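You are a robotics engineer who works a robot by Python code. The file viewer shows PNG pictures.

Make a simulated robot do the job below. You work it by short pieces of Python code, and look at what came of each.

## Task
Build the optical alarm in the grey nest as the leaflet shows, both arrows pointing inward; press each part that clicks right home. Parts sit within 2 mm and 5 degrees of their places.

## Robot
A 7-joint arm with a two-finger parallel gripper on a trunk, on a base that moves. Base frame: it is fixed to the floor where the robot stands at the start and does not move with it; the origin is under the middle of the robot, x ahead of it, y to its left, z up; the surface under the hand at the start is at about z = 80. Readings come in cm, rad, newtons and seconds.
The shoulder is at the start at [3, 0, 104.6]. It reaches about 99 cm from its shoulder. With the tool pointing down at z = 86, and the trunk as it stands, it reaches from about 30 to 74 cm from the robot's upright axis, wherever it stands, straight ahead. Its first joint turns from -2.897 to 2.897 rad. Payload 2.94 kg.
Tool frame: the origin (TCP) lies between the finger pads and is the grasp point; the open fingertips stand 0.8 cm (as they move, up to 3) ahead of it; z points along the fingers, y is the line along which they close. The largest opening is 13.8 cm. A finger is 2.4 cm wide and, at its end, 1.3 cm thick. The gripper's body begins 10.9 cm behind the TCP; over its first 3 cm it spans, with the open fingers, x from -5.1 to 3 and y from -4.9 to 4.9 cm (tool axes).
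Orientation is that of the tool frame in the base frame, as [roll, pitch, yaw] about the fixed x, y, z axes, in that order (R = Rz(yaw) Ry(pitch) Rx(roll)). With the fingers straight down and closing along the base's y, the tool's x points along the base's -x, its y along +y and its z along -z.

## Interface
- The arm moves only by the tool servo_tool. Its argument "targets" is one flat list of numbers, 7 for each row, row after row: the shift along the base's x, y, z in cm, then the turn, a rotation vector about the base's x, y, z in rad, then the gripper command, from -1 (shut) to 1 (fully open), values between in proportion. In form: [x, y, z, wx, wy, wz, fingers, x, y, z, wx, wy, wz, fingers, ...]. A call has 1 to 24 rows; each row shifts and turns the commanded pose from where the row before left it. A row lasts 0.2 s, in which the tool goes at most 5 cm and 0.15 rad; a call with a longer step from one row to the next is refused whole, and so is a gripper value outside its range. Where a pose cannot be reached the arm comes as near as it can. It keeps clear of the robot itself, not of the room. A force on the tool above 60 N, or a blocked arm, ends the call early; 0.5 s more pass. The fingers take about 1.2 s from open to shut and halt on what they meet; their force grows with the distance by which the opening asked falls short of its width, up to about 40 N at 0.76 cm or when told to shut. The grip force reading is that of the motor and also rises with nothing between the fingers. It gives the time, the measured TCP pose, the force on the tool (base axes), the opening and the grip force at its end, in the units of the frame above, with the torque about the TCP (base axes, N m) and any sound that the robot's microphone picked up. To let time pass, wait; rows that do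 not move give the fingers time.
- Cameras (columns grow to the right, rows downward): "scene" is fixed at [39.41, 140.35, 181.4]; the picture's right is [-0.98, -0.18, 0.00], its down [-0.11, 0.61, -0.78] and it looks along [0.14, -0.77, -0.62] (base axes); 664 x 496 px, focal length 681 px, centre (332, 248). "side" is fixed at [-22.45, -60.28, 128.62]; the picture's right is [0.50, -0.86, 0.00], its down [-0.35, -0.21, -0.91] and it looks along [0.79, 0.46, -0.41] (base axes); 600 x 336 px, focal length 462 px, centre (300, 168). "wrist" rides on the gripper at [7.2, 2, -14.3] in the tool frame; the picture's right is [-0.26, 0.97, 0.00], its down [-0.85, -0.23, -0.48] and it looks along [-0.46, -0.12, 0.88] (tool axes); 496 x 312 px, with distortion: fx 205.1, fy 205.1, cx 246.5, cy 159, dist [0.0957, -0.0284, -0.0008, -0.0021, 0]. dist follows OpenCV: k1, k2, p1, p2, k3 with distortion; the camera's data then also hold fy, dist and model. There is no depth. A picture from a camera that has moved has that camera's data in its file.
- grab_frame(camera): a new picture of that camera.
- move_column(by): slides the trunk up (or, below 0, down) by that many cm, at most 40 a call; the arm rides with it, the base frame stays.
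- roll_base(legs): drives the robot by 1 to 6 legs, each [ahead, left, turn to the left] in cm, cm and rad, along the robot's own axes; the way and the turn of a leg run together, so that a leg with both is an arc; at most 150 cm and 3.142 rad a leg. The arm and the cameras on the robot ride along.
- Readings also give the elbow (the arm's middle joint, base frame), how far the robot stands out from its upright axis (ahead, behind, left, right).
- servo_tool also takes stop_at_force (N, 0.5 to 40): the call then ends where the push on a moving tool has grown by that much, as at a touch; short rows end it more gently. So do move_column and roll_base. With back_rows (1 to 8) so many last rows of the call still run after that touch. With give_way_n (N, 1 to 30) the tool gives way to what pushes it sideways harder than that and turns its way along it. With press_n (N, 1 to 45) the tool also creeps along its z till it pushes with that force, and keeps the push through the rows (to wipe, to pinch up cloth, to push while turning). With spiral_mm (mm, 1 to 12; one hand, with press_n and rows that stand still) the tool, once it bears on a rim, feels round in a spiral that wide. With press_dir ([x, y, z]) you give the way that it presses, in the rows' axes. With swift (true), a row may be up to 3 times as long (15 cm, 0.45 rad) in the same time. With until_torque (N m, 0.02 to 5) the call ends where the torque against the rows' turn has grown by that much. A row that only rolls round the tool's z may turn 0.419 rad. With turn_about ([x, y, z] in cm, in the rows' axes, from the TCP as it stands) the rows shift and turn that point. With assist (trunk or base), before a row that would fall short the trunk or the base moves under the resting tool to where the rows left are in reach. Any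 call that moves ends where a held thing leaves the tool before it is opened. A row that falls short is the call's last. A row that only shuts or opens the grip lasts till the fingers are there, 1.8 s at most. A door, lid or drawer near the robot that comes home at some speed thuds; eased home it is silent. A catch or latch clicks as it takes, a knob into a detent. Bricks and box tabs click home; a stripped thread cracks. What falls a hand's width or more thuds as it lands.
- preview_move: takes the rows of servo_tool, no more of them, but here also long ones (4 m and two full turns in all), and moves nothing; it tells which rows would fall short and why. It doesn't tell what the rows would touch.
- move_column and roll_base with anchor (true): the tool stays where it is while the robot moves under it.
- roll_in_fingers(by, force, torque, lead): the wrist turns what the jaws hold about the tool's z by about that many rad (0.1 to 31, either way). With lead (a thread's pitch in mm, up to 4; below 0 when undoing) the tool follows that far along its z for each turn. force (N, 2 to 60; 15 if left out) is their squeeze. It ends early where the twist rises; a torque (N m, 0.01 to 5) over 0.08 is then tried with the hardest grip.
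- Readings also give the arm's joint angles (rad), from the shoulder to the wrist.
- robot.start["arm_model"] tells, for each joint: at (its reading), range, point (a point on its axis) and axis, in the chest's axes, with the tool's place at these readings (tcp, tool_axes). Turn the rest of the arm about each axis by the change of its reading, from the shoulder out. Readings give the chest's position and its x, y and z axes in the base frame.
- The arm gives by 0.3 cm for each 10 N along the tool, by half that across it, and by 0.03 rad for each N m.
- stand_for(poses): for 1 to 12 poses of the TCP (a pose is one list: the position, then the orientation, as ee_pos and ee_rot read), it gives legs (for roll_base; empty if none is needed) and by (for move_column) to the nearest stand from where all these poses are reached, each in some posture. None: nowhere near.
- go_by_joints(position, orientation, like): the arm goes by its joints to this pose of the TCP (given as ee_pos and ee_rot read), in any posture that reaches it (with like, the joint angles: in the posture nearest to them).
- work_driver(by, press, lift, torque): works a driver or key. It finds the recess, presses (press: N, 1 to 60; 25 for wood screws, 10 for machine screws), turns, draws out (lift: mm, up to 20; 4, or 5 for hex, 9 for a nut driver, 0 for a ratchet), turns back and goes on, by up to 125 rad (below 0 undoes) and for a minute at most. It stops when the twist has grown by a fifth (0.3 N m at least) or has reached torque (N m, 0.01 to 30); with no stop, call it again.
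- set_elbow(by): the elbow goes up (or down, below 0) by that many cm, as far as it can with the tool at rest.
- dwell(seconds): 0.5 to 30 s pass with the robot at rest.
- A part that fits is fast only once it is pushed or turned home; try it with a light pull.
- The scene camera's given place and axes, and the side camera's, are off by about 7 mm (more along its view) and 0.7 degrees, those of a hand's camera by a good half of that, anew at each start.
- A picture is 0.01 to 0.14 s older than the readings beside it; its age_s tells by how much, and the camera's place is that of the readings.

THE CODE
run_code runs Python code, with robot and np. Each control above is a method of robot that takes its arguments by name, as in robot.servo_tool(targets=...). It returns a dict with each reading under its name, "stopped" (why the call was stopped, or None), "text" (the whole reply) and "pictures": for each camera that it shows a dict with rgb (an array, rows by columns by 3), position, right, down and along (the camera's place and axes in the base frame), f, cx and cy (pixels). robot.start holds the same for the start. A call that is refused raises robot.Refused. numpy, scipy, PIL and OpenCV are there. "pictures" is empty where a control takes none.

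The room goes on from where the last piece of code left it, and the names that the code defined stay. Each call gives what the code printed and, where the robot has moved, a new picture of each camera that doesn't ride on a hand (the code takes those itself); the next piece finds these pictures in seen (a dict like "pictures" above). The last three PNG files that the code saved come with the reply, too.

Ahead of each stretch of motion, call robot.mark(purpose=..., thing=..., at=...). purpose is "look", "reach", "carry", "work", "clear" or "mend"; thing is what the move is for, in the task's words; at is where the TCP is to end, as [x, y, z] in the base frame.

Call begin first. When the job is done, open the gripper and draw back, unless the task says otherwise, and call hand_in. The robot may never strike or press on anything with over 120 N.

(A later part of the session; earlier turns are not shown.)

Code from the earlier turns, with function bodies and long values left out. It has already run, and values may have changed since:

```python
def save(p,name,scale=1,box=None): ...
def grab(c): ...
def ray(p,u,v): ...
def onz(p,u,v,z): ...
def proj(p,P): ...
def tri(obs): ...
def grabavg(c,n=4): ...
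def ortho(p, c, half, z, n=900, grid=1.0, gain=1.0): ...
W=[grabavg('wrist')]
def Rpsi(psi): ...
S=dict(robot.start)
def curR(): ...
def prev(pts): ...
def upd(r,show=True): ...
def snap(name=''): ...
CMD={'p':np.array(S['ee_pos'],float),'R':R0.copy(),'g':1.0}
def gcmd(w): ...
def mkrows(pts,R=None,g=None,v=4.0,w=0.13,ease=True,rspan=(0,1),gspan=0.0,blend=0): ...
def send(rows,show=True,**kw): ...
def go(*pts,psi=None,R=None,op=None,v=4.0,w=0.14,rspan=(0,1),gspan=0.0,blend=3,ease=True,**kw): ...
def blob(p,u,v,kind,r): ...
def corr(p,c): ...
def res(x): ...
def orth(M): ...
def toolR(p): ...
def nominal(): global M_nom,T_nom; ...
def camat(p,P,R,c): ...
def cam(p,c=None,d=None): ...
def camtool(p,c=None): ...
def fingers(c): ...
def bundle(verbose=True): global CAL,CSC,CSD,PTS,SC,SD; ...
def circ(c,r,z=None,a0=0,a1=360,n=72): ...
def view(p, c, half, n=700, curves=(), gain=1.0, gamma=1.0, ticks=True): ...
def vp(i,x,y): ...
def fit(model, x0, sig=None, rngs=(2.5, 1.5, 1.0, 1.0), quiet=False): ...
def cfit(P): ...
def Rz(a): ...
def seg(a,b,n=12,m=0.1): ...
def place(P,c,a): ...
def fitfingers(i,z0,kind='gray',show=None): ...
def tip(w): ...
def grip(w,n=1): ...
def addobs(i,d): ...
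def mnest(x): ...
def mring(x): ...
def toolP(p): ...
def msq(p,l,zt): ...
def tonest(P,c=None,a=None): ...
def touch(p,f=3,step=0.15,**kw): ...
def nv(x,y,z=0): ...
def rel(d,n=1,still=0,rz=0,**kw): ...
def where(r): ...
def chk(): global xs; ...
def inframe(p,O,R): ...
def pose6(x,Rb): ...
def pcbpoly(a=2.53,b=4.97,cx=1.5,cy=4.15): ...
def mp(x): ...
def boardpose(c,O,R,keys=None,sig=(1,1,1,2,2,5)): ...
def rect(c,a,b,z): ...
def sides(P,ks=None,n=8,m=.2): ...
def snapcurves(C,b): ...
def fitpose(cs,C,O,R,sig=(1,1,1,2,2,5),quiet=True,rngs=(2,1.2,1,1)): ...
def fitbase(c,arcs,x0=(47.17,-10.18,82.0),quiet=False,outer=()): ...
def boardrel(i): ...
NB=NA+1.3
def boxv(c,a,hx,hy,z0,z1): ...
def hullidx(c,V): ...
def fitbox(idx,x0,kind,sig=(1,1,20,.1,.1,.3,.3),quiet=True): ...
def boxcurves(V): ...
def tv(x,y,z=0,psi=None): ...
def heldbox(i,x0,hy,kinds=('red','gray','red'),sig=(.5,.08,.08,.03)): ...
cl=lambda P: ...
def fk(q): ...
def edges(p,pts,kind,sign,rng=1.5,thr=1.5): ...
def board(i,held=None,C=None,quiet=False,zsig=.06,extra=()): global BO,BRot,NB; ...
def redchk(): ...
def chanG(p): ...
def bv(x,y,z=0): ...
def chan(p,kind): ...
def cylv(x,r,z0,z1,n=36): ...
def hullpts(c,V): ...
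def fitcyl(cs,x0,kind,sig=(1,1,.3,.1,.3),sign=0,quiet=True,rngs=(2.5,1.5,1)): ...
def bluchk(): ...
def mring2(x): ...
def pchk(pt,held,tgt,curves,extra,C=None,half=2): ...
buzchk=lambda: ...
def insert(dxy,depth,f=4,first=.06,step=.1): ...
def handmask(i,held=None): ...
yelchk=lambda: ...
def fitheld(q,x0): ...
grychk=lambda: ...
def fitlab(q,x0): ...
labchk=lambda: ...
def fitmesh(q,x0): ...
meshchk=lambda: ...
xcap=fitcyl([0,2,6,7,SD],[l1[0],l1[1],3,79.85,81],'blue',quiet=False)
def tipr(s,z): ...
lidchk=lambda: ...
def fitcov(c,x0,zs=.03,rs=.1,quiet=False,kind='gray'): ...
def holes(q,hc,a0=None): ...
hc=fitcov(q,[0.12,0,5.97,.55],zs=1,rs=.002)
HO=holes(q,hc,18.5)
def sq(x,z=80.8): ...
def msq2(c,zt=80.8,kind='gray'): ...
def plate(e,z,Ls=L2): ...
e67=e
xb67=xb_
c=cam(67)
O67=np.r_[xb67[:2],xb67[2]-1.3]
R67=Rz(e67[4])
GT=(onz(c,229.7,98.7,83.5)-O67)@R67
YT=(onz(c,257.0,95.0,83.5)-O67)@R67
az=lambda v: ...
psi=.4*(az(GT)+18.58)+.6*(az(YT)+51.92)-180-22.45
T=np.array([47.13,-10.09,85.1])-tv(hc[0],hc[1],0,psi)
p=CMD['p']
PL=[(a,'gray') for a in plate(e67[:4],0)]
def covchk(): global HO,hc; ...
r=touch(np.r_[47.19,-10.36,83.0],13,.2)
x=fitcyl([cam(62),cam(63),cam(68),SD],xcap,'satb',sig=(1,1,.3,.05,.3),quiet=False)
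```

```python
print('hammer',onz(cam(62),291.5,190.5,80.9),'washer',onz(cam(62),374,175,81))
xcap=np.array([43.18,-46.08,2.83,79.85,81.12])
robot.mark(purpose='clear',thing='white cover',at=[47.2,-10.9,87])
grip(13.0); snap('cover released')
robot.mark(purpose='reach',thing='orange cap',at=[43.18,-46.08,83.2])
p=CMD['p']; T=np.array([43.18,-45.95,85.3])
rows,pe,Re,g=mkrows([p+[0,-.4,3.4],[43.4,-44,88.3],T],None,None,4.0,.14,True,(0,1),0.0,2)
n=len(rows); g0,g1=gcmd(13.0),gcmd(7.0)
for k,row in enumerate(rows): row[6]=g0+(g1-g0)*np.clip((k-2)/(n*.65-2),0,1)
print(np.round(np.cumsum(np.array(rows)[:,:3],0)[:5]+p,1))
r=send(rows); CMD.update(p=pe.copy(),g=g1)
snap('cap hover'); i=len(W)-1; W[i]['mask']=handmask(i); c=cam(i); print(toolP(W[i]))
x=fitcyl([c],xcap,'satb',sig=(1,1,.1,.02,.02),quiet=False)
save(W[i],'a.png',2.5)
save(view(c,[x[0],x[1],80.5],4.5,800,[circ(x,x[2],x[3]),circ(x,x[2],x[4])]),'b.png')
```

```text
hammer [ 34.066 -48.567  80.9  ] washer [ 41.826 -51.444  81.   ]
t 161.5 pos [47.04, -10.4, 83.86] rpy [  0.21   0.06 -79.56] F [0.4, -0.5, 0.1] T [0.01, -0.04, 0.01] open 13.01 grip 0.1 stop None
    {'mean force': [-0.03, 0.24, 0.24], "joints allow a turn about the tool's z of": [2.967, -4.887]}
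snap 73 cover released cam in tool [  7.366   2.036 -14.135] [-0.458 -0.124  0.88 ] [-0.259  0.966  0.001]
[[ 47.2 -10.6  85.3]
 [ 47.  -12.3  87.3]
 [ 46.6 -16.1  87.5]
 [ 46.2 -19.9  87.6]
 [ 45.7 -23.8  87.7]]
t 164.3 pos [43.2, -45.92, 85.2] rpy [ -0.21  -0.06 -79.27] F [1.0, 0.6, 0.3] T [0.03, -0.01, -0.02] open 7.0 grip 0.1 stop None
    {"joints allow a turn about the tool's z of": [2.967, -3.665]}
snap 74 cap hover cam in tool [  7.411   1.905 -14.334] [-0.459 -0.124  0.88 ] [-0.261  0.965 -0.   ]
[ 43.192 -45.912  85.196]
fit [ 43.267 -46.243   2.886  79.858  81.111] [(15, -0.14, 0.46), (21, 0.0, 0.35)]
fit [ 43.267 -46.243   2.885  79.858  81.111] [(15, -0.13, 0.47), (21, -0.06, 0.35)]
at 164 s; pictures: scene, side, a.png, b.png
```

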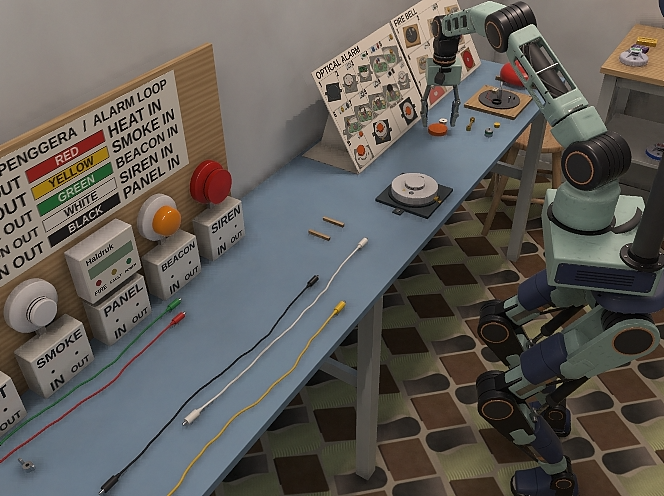

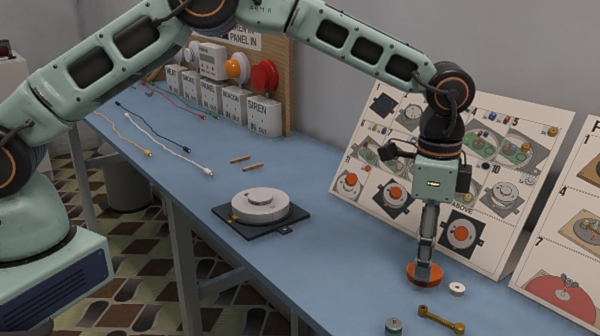

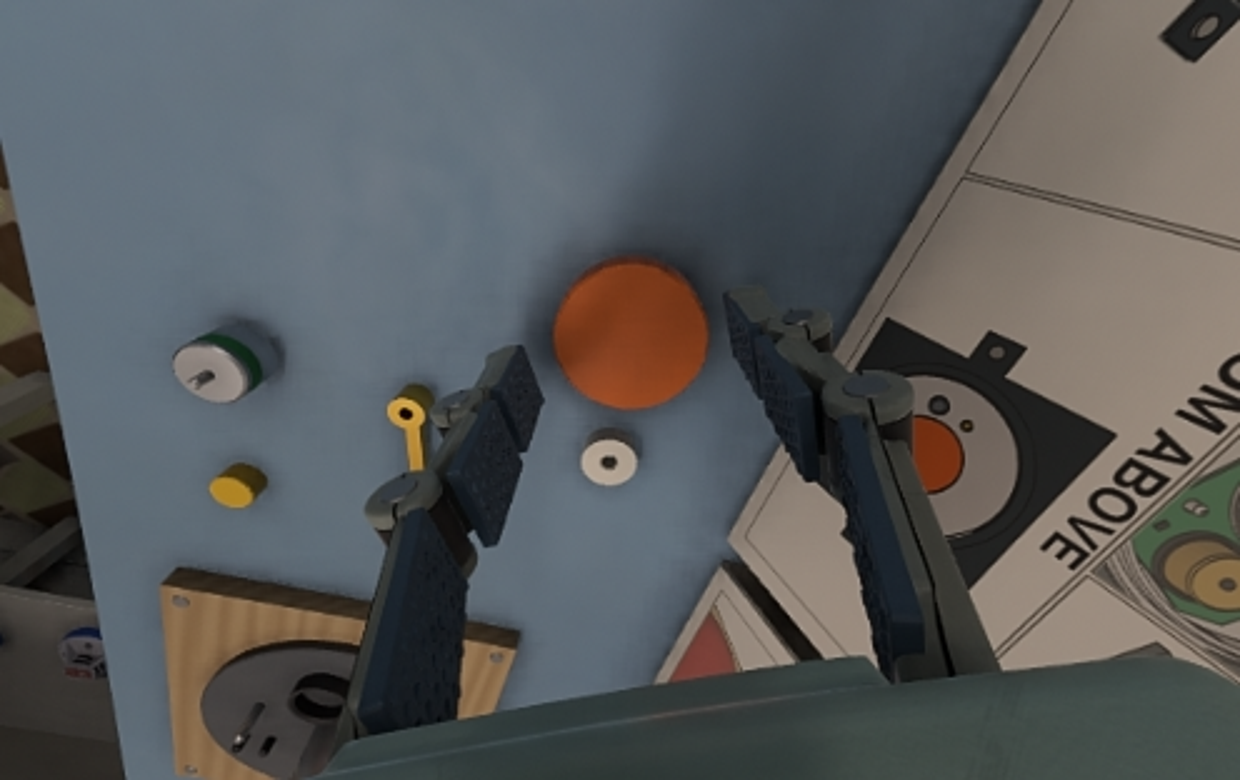

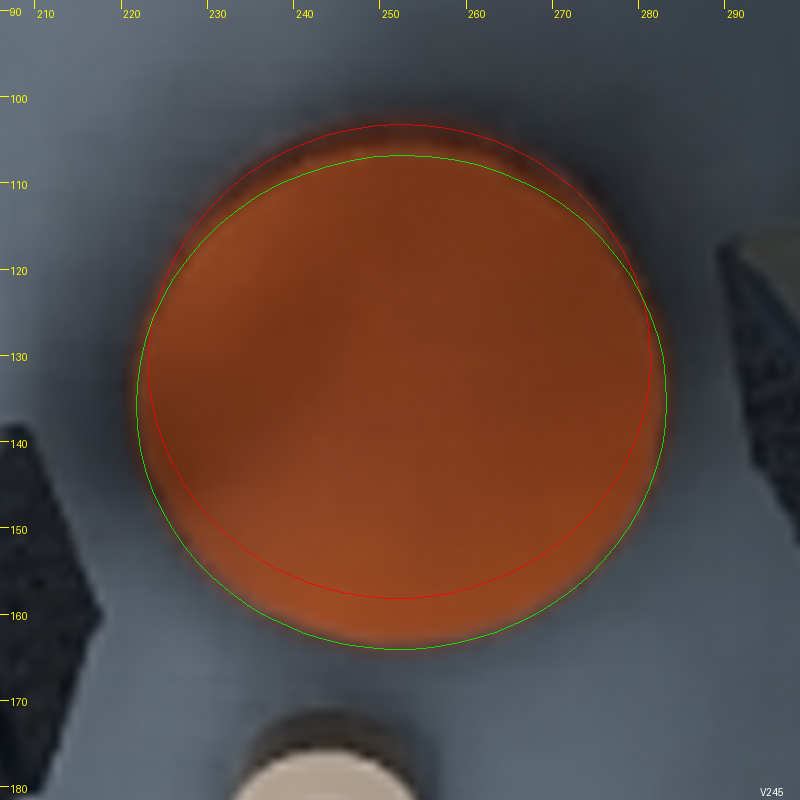

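```python
go(np.r_[CMD['p'][:2]+[.06,-.28],83.25],v=1.2,op=6.5)
grip(4.95)
snap('cap gripped'); i=len(W)-1; W[i]['mask']=handmask(i); q=camtool(W[i]); print(toolP(W[i])); z=toolP(W[i])[2]
def fitcap(q,x0,rs=.003,zs=.1):
    return fit(lambda x:[(q,circ(x,x[2],x[3],0,360,72),'gray',0)],x0,sig=[1,1,rs,zs])
hp=fitcap(q,[0,0,S['opening']/2,z-81.1])
hp2=fitcyl([q],[0,0,2.86,z-81.1,z-79.85],'satb',sig=(1,.1,.1,.01,.01),quiet=False)
save(view(q,[0,0,2.5],4.5,900,[circ(hp,hp[2],hp[3]),circ(hp,hp[2],z-79.85)],gain=1.5,gamma=.7),'a.png')
# cover as it rests in the nest
W[73]['mask']=handmask(73); c=cam(73); xc73=fitcov(c,[47.15,-10.28,5.97,83.35],zs=.1,rs=.002)
W[73]['mask']=handmask(73,cylv(hc,6.1,hc[3],2.15)); c=cam(73)
O73,R73=fitpose(c,PL,O67,R67,sig=(.3,.3,.08,.1,.1,1),quiet=False,rngs=(3,2,1.2,1)); print(O73,(xc73[[0,1,3]]-O73)@R73)
save(view(c,[47.15,-10.25,83],11,900,[a@R73.T+O73 for a,k in PL]+[circ(xc73,xc73[2],xc73[3])],gain=1.3,gamma=.8),'b.png')
```

```text
t 165.2 pos [43.19, -46.23, 83.02] rpy [ -0.15  -0.06 -79.27] F [-0.3, 0.3, -0.2] T [0.01, -0.02, 0.02] open 6.5 grip 0.0 stop None
    {"joints allow a turn about the tool's z of": [3.142, -3.665]}
   err [-0.05  0.   -0.23]
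t 166.2 pos [43.2, -46.13, 83.14] rpy [ -0.15  -0.06 -79.27] F [-0.6, -0.3, -0.1] T [-0.01, 0.0, -0.03] open 5.78 grip 39.0 stop None
    {'mean force': [-0.38, 0.09, 0.25], "joints allow a turn about the tool's z of": [3.142, -3.665]}
snap 75 cap gripped cam in tool [  7.391   2.027 -14.433] [-0.459 -0.126  0.879] [-0.262  0.965  0.002]
[ 43.207 -46.121  83.148]
fit [-0.02  -0.032  2.89   2.01 ] [(49, 0.02, 0.26)]
fit [-0.071 -0.023  2.894  2.048  3.298] [(15, -0.0, 0.26), (12, -0.03, 0.5)]
fit [-0.069 -0.022  2.896  2.048  3.298] [(15, -0.02, 0.25), (12, 0.0, 0.51)]
fit [ 47.132 -10.235   5.97   83.377] [(110, -0.0, 0.22)]
fit [-0.072  0.013  0.041 -0.053  0.073 -0.037] [(10, -0.02, 0.08), (8, 0.08, 0.09), (16, 0.0, 0.13), (14, -0.08, 0.12), (16, 0.01, 0.15), (9, 0.01, 0.17), (5, -0.11, 0.06), (8, -0.0, 0.12)]
[ 47.088 -10.237  80.854] [0.036 0.016 2.524]
at 166 s; pictures: scene, side, a.png, b.png
```

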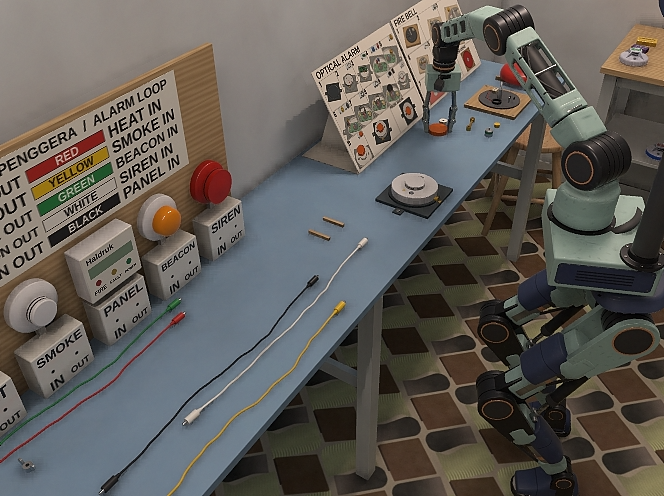

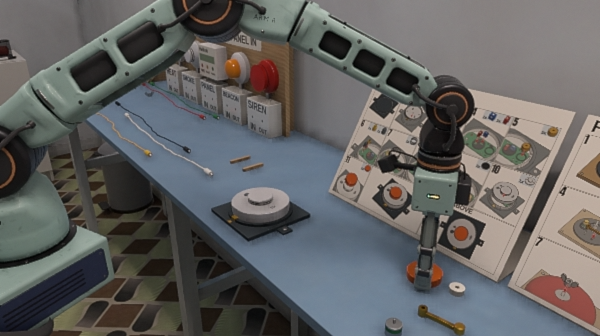

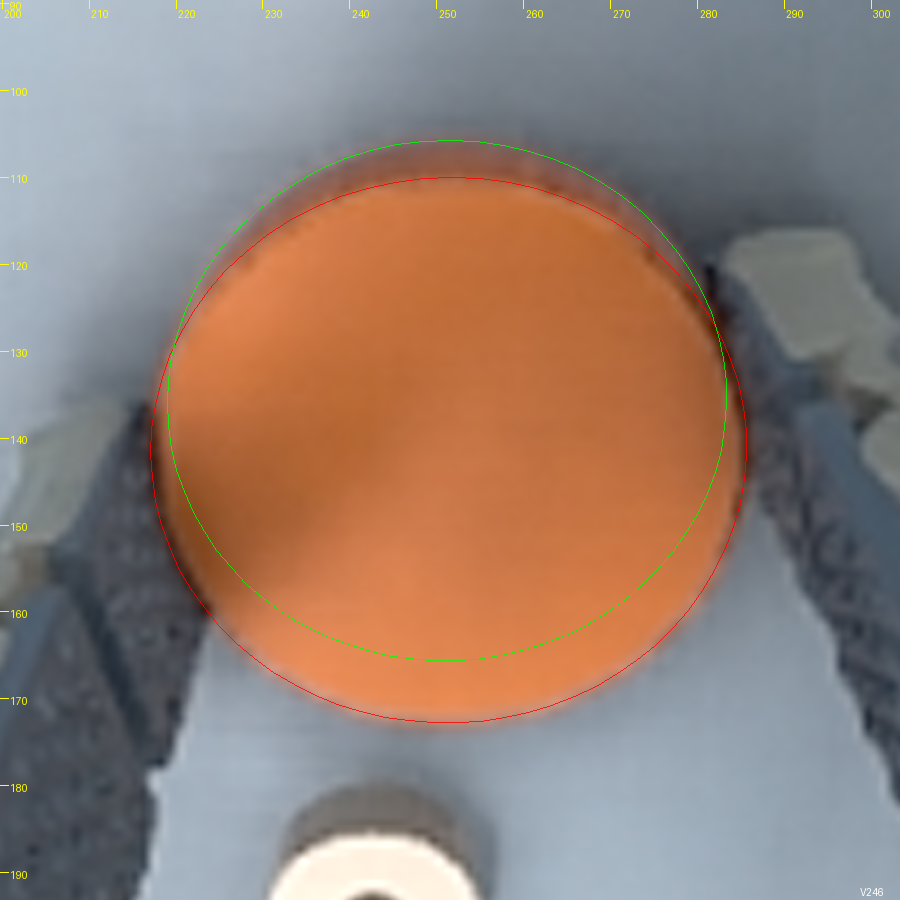

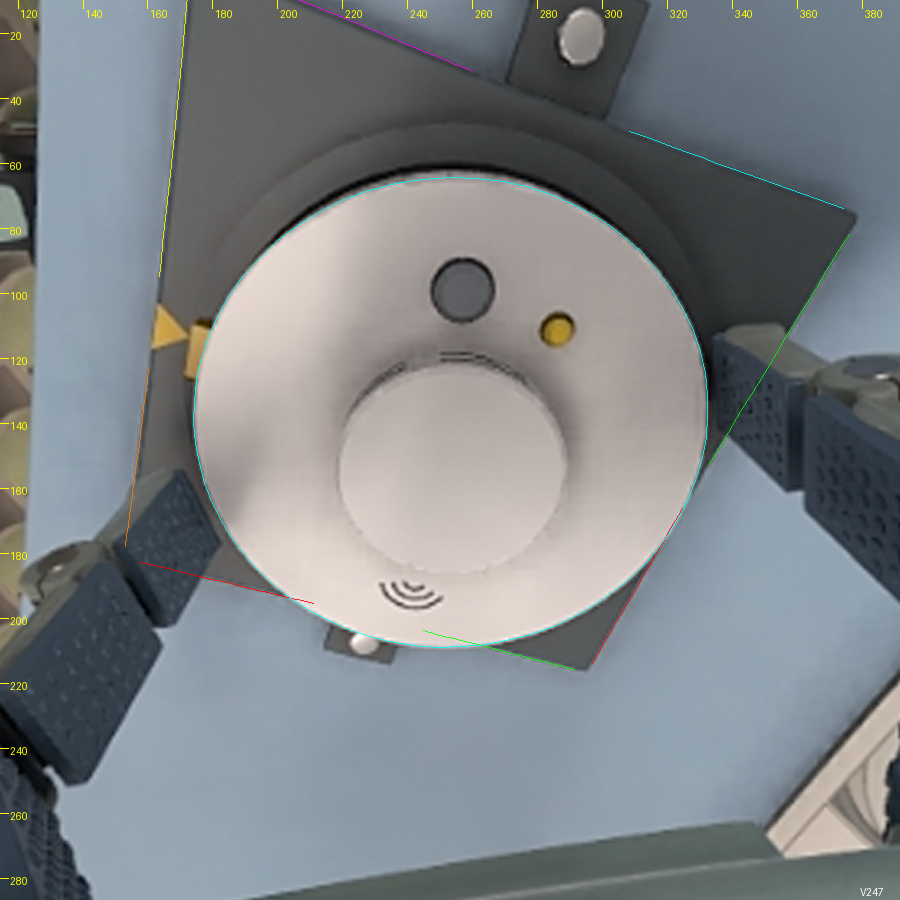

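```python
hp=np.array([-.035,-.028,2.89,2.02])
T=np.array([47.17,-10.13,88.25])
robot.mark(purpose='carry',thing='orange cap',at=[47.17,-10.15,86.75])
p=CMD['p']
r=go([p[0],p[1]+1,88.6],[T[0]-.15,T[1]-1.4,89.2],T,v=3.5,blend=2)
snap('cap over dome')
def capchk():
    i=len(W)-1; W[i]['mask']=handmask(i); q=camtool(W[i]); h=fitcap(q,hp)
    W[i]['mask']=handmask(i,cylv(hp,2.95,hp[3],3.3)); c=cam(i)
    x=fit(lambda x:[(c,circ(x,5.97,x[2],0,360,120),'gray',0)],[47.14,-10.2,83.37],sig=[1,1,.1],rngs=(4,2.5,1.5,1))
    O=x; R=Rz(NB); b=inframe(c,O,R); P=(c['P']-O)@R; Rr=R.T@c['R']
    d=P+Rr@np.array([hp[0],hp[1],3.3]); print('cap bottom - cover top centre',d)
    save(view(b,[0,0,0],8,900,[circ([0,0,0],5.97),circ([0,0,0],2.6),circ(hp,hp[2],hp[3])@Rr.T+P,circ(hp,hp[2],3.3)@Rr.T+P],gain=1.3,gamma=.8),'b.png')
    sd=corr(grabavg('side'),CSD); sc=corr(grabavg('scene'),CSC); save(np.hstack([view(s_,[47.1,-10.1,83.5],8,800,gain=1.15,gamma=.85) for s_ in (sd,sc)]),'c.png')
    return d
d=capchk()
```

```text
t 169.5 pos [47.27, -10.01, 88.12] rpy [ -0.09   0.06 -79.33] F [-0.5, -0.3, 0.0] T [0.01, 0.0, -0.03] open 5.78 grip 39.1 stop None
    {"joints allow a turn about the tool's z of": [2.967, -4.887]}
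   err [ 0.1   0.12 -0.13]
snap 76 cap over dome cam in tool [  7.209   1.811 -14.356] [-0.459 -0.126  0.879] [-0.263  0.965  0.001]
fit [-0.022 -0.016  2.89   1.985] [(49, -0.02, 0.22)]
fit [ 47.245 -10.144  83.347] [(81, -0.01, 0.29)]
cap bottom - cover top centre [-0.044  0.068  1.472]
at 169 s; pictures: scene, side, b.png, c.png
```

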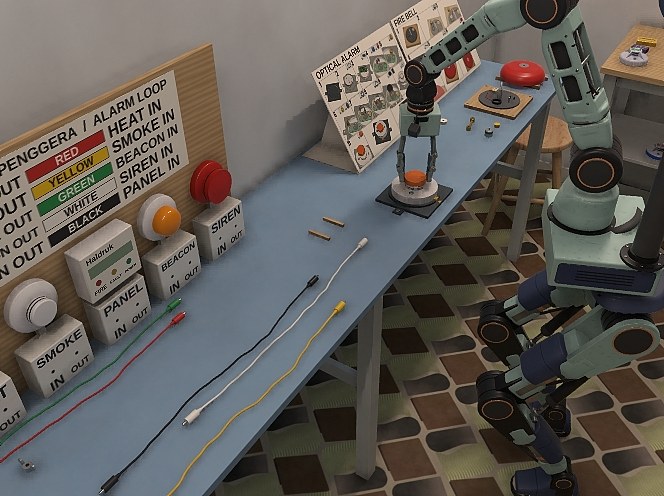

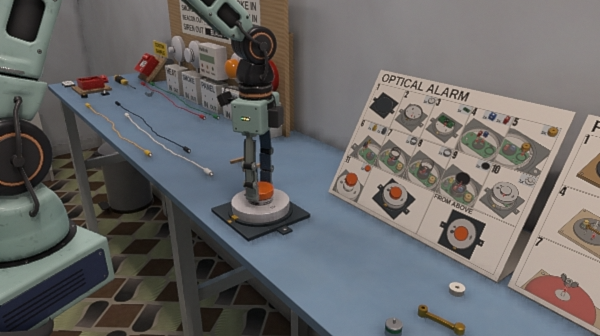

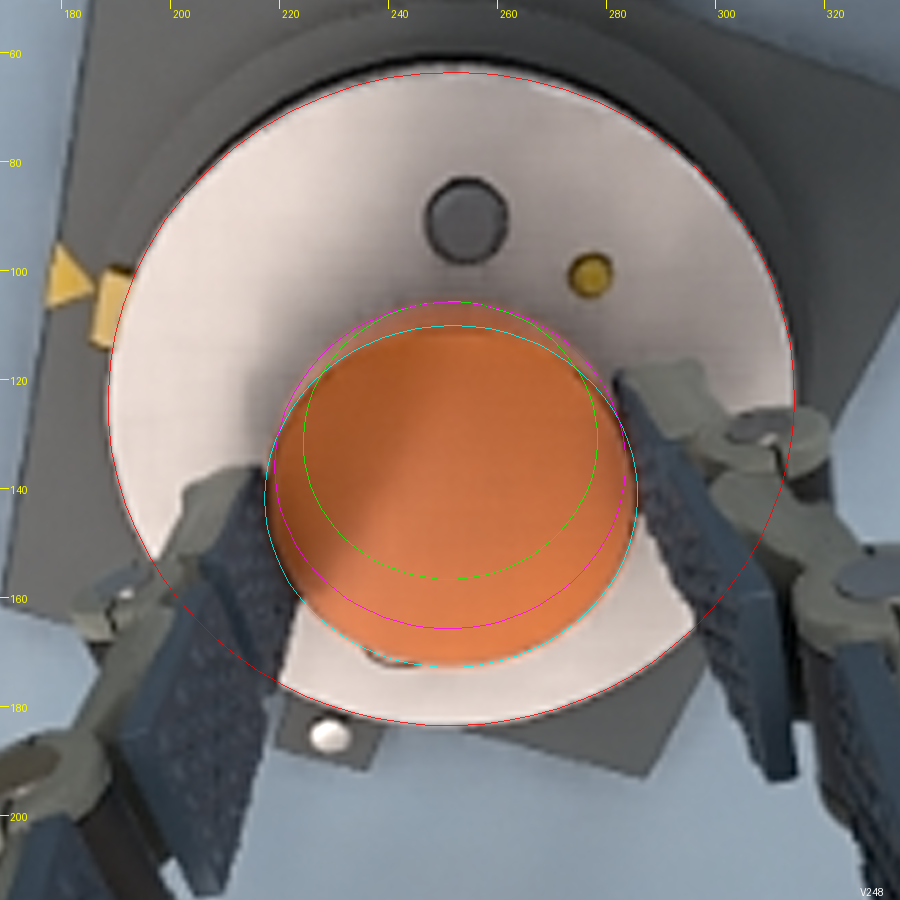

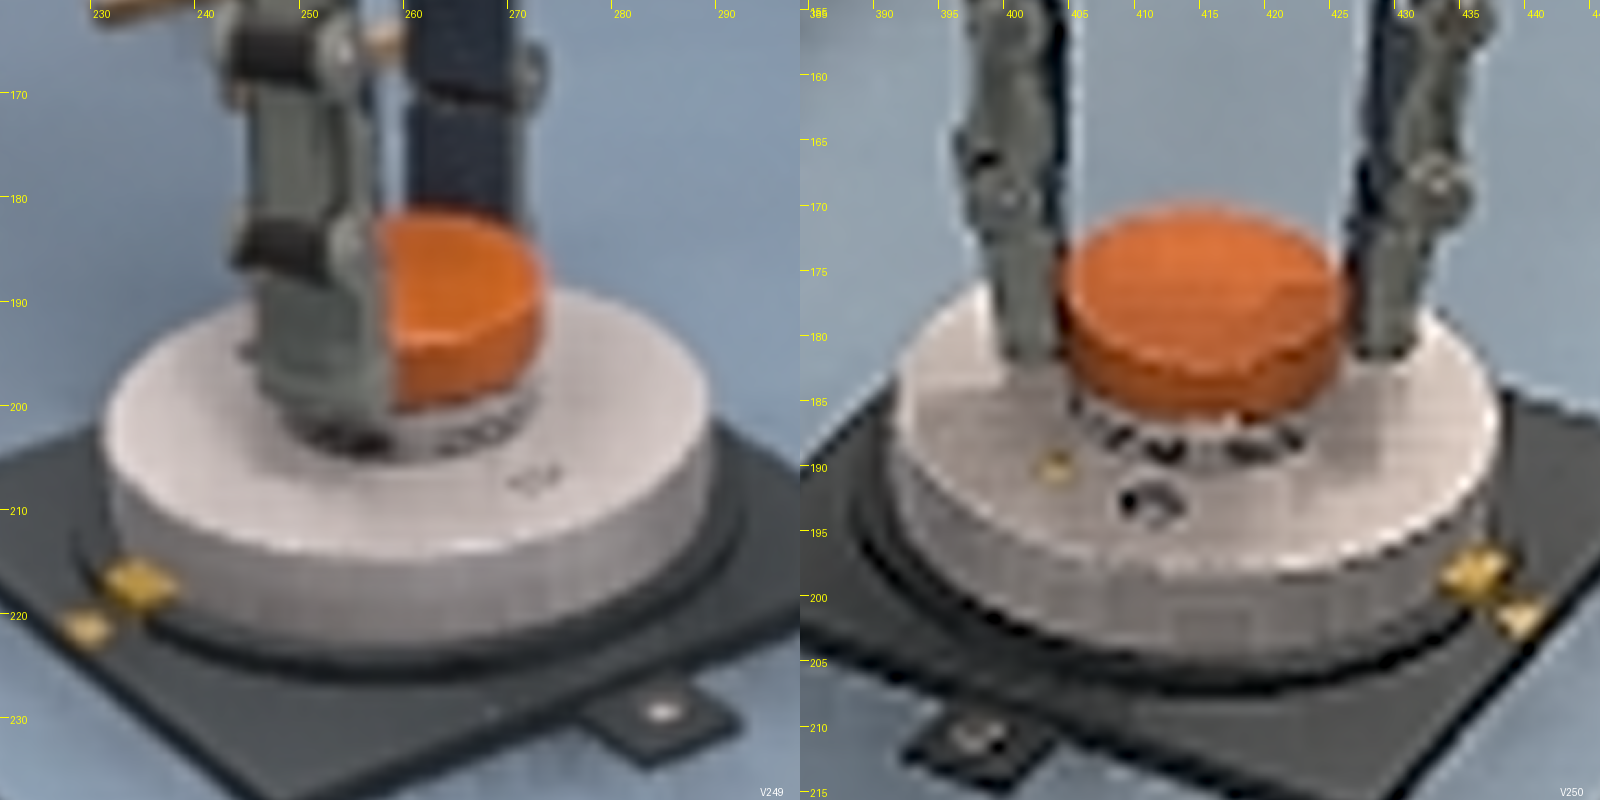

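```python
r=insert((0.03,-0.055),1.9,4)
snap('cap on'); print(toolP(W[-1])); d=capchk()
```

```text
t 173.4 pos [47.03, -10.1, 86.69] rpy [ -0.09   0.06 -79.33] F [0.3, -0.2, 0.5] T [-0.02, -0.02, -0.02] open 5.78 grip 39.3 stop stopped in row 17: the force on the tool changed by as much as was asked; the commanded pose now lies on the row's line, as far along as the tool got
    {"joints allow a turn about the tool's z of": [2.967, -4.887], 'stopped in row 17': "the force on the tool changed by as much as was asked; the commanded pose now lies on the row's line, as far along as the tool got"}
snap 77 cap on cam in tool [  7.256   1.993 -14.266] [-0.459 -0.126  0.879] [-0.262  0.965  0.001]
[ 47.036 -10.108  86.678]
fit [-0.015 -0.006  2.89   1.988] [(46, 0.01, 0.22)]
fit [ 47.055 -10.136  83.251] [(77, 0.03, 0.33)]
cap bottom - cover top centre [-0.039 -0.026  0.128]
at 173 s; pictures: scene, side, b.png, c.png
```

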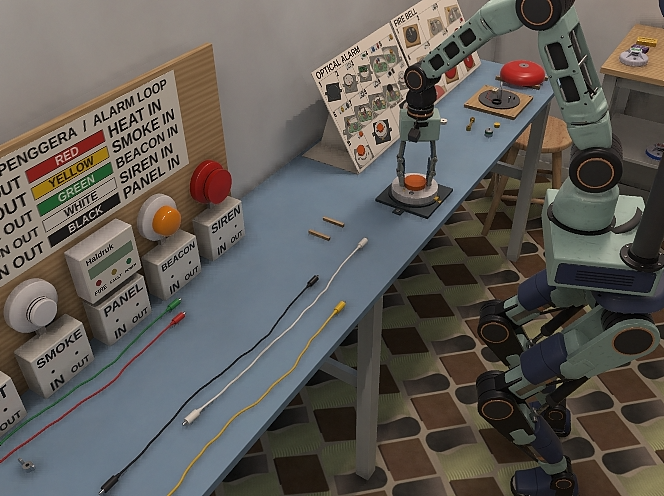

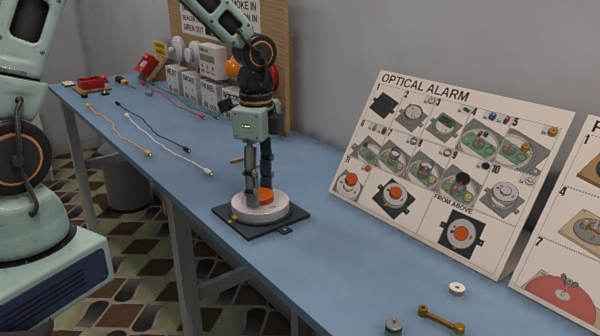

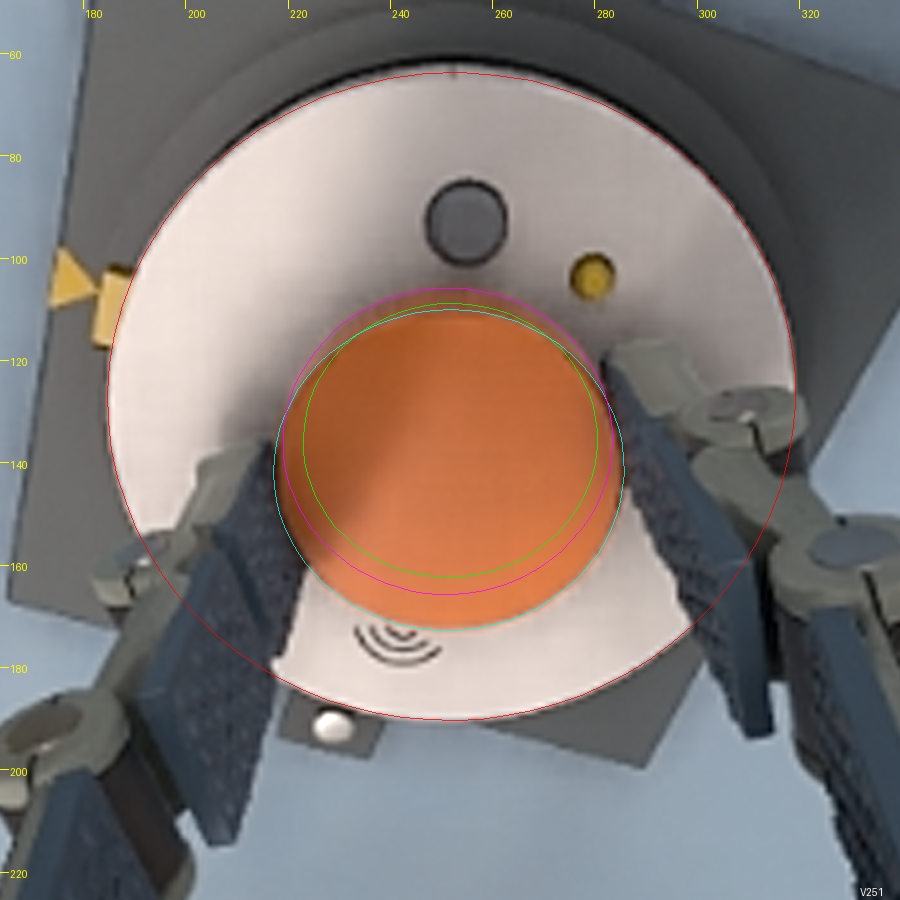

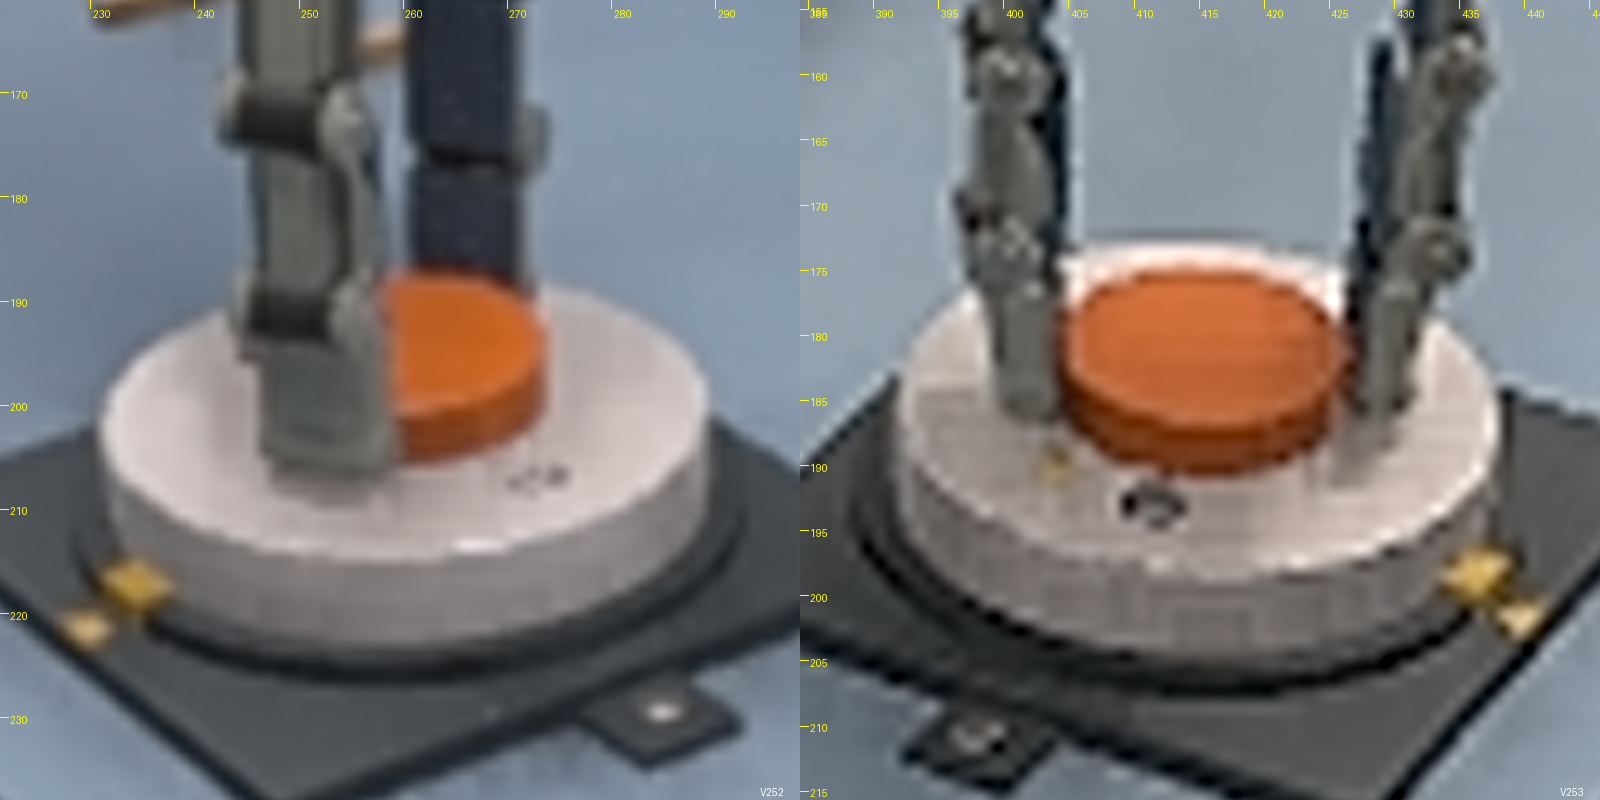

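```python
robot.mark(purpose='work',thing='orange cap',at=[47.1,-10.1,86.55])
r=touch(np.r_[47.1,-10.1,85.7],13,.2)
snap('cap pressed'); print(toolP(W[-1])); d=capchk()
```

```text
t 174.9 pos [47.22, -10.12, 86.68] rpy [ -0.09   0.06 -79.33] F [0.4, 0.1, 0.1] T [-0.03, -0.02, 0.0] open 5.78 grip 39.2 stop stopped in row 5: the force on the tool changed by as much as was asked; the commanded pose now lies on the row's line, as far along as the tool got
    {"joints allow a turn about the tool's z of": [2.967, -4.887], 'heard': 'snap', 'stopped in row 5': "the force on the tool changed by as much as was asked; the commanded pose now lies on the row's line, as far along as the tool got"}
STOPPED stopped in row 5: the force on the tool changed by as much as was asked; the commanded pose now lies on the row's line, as far along as the tool got
snap 78 cap pressed cam in tool [  7.279   1.875 -14.256] [-0.459 -0.124  0.88 ] [-0.263  0.965 -0.001]
[ 47.212 -10.128  86.667]
fit [-0.015 -0.008  2.89   1.988] [(49, 0.0, 0.16)]
fit [ 47.204 -10.128  83.364] [(75, 0.02, 0.23)]
cap bottom - cover top centre [-0.004 -0.042  0.003]
at 175 s; pictures: scene, side, b.png, c.png
```

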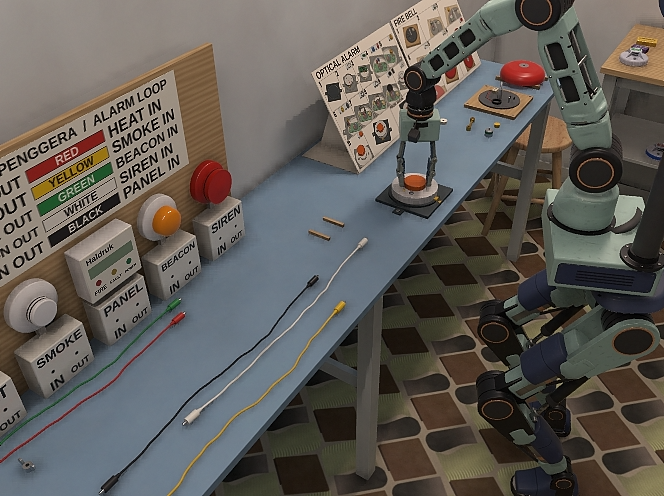

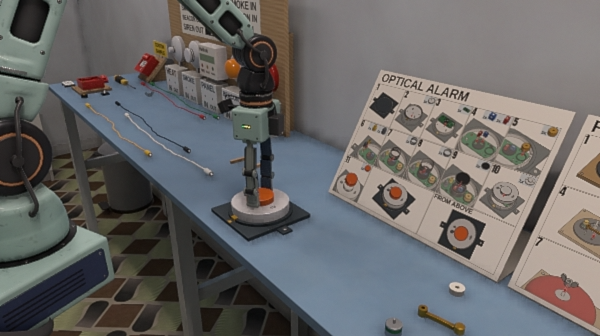

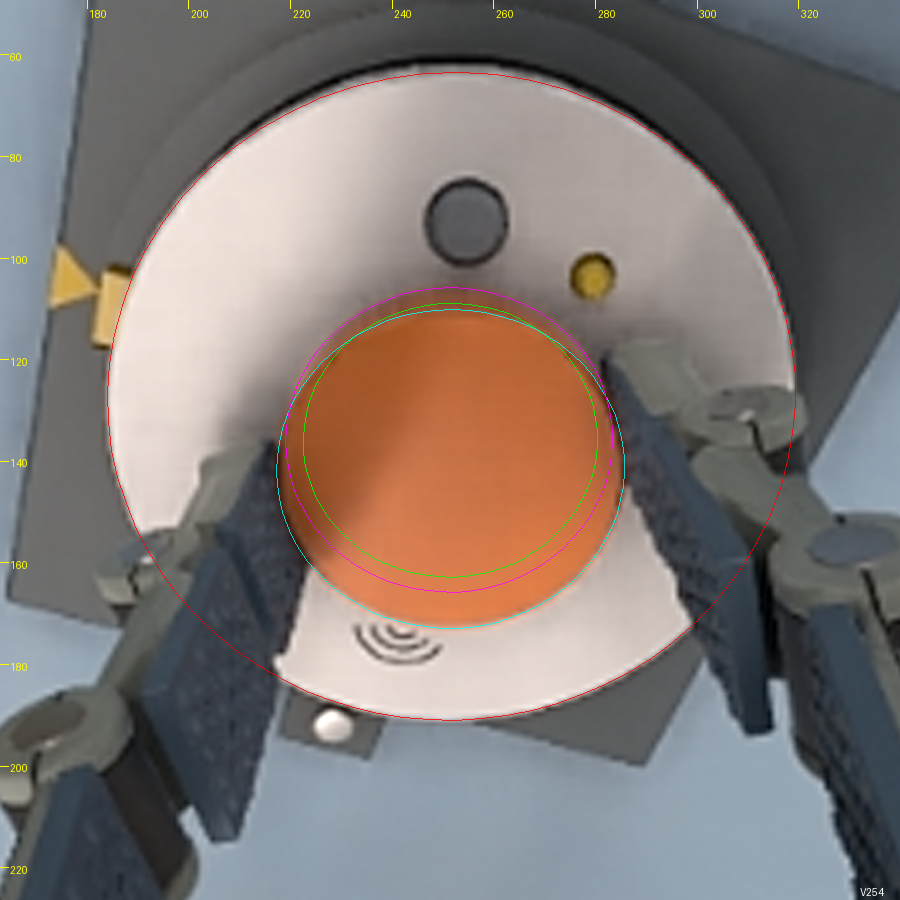

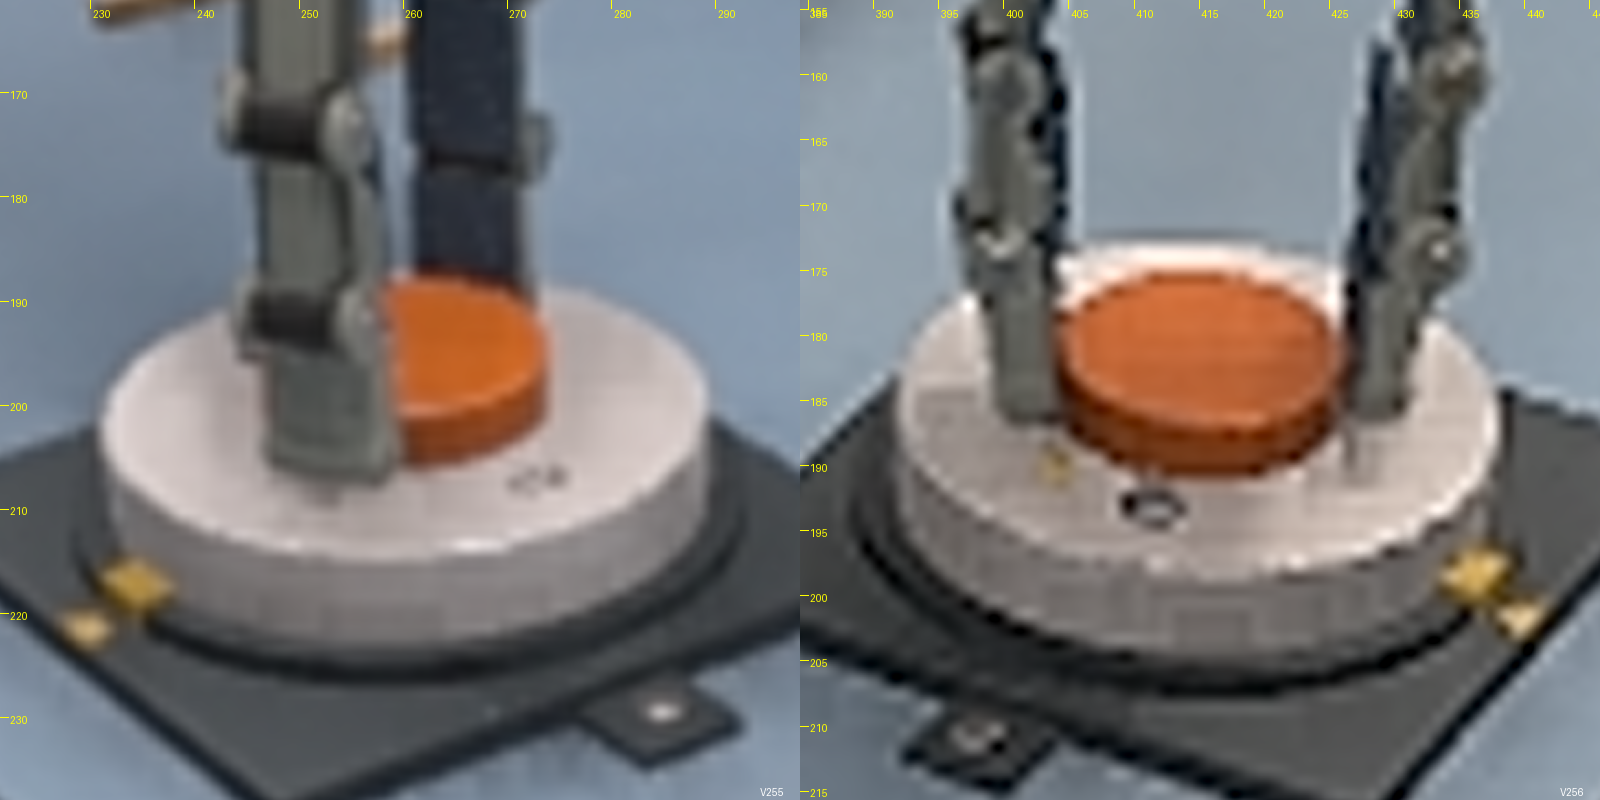

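```python
robot.mark(purpose='clear',thing='orange cap',at=[44,-8,101])
grip(7.2)
p=CMD['p']
go(p+[0,0,4],[44,-8,101],op=13.8,gspan=.8,blend=2)
snap('final'); c=cam(len(W)-1)
sd=corr(grabavg('side'),CSD); sc=corr(grabavg('scene'),CSC)
save(np.hstack([view(s_,[47.1,-10.1,82.5],11,600,gain=1.2,gamma=.85) for s_ in (c,sd,sc)]),'a.png')
save(np.vstack([np.hstack([SC['rgb'],sc['rgb']]),np.hstack([np.pad(a['rgb'],((0,0),(32,32),(0,0))) for a in (SD,sd)])]),'b.png',1.4)
save(W[-1],'c.png',2.5)
```

```text
t 175.4 pos [47.2, -10.11, 86.67] rpy [ -0.09   0.06 -79.33] F [-0.2, 0.0, 0.2] T [0.01, 0.01, 0.01] open 7.25 grip 0.0 stop None
    {'mean force': [0.09, 0.24, 0.19], "joints allow a turn about the tool's z of": [2.967, -4.887]}
t 177.0 pos [43.92, -8.0, 100.94] rpy [ -0.03   0.06 -79.33] F [0.9, -0.2, 0.7] T [0.04, 0.02, 0.02] open 13.79 grip 0.0 stop None
    {"joints allow a turn about the tool's z of": [1.92, -4.014]}
   err [-0.08  0.   -0.06]
snap 79 final cam in tool [  7.262   1.978 -14.314] [-0.459 -0.124  0.88 ] [-0.262  0.965 -0.   ]
at 177 s; pictures: scene, side, a.png, b.png, c.png
```

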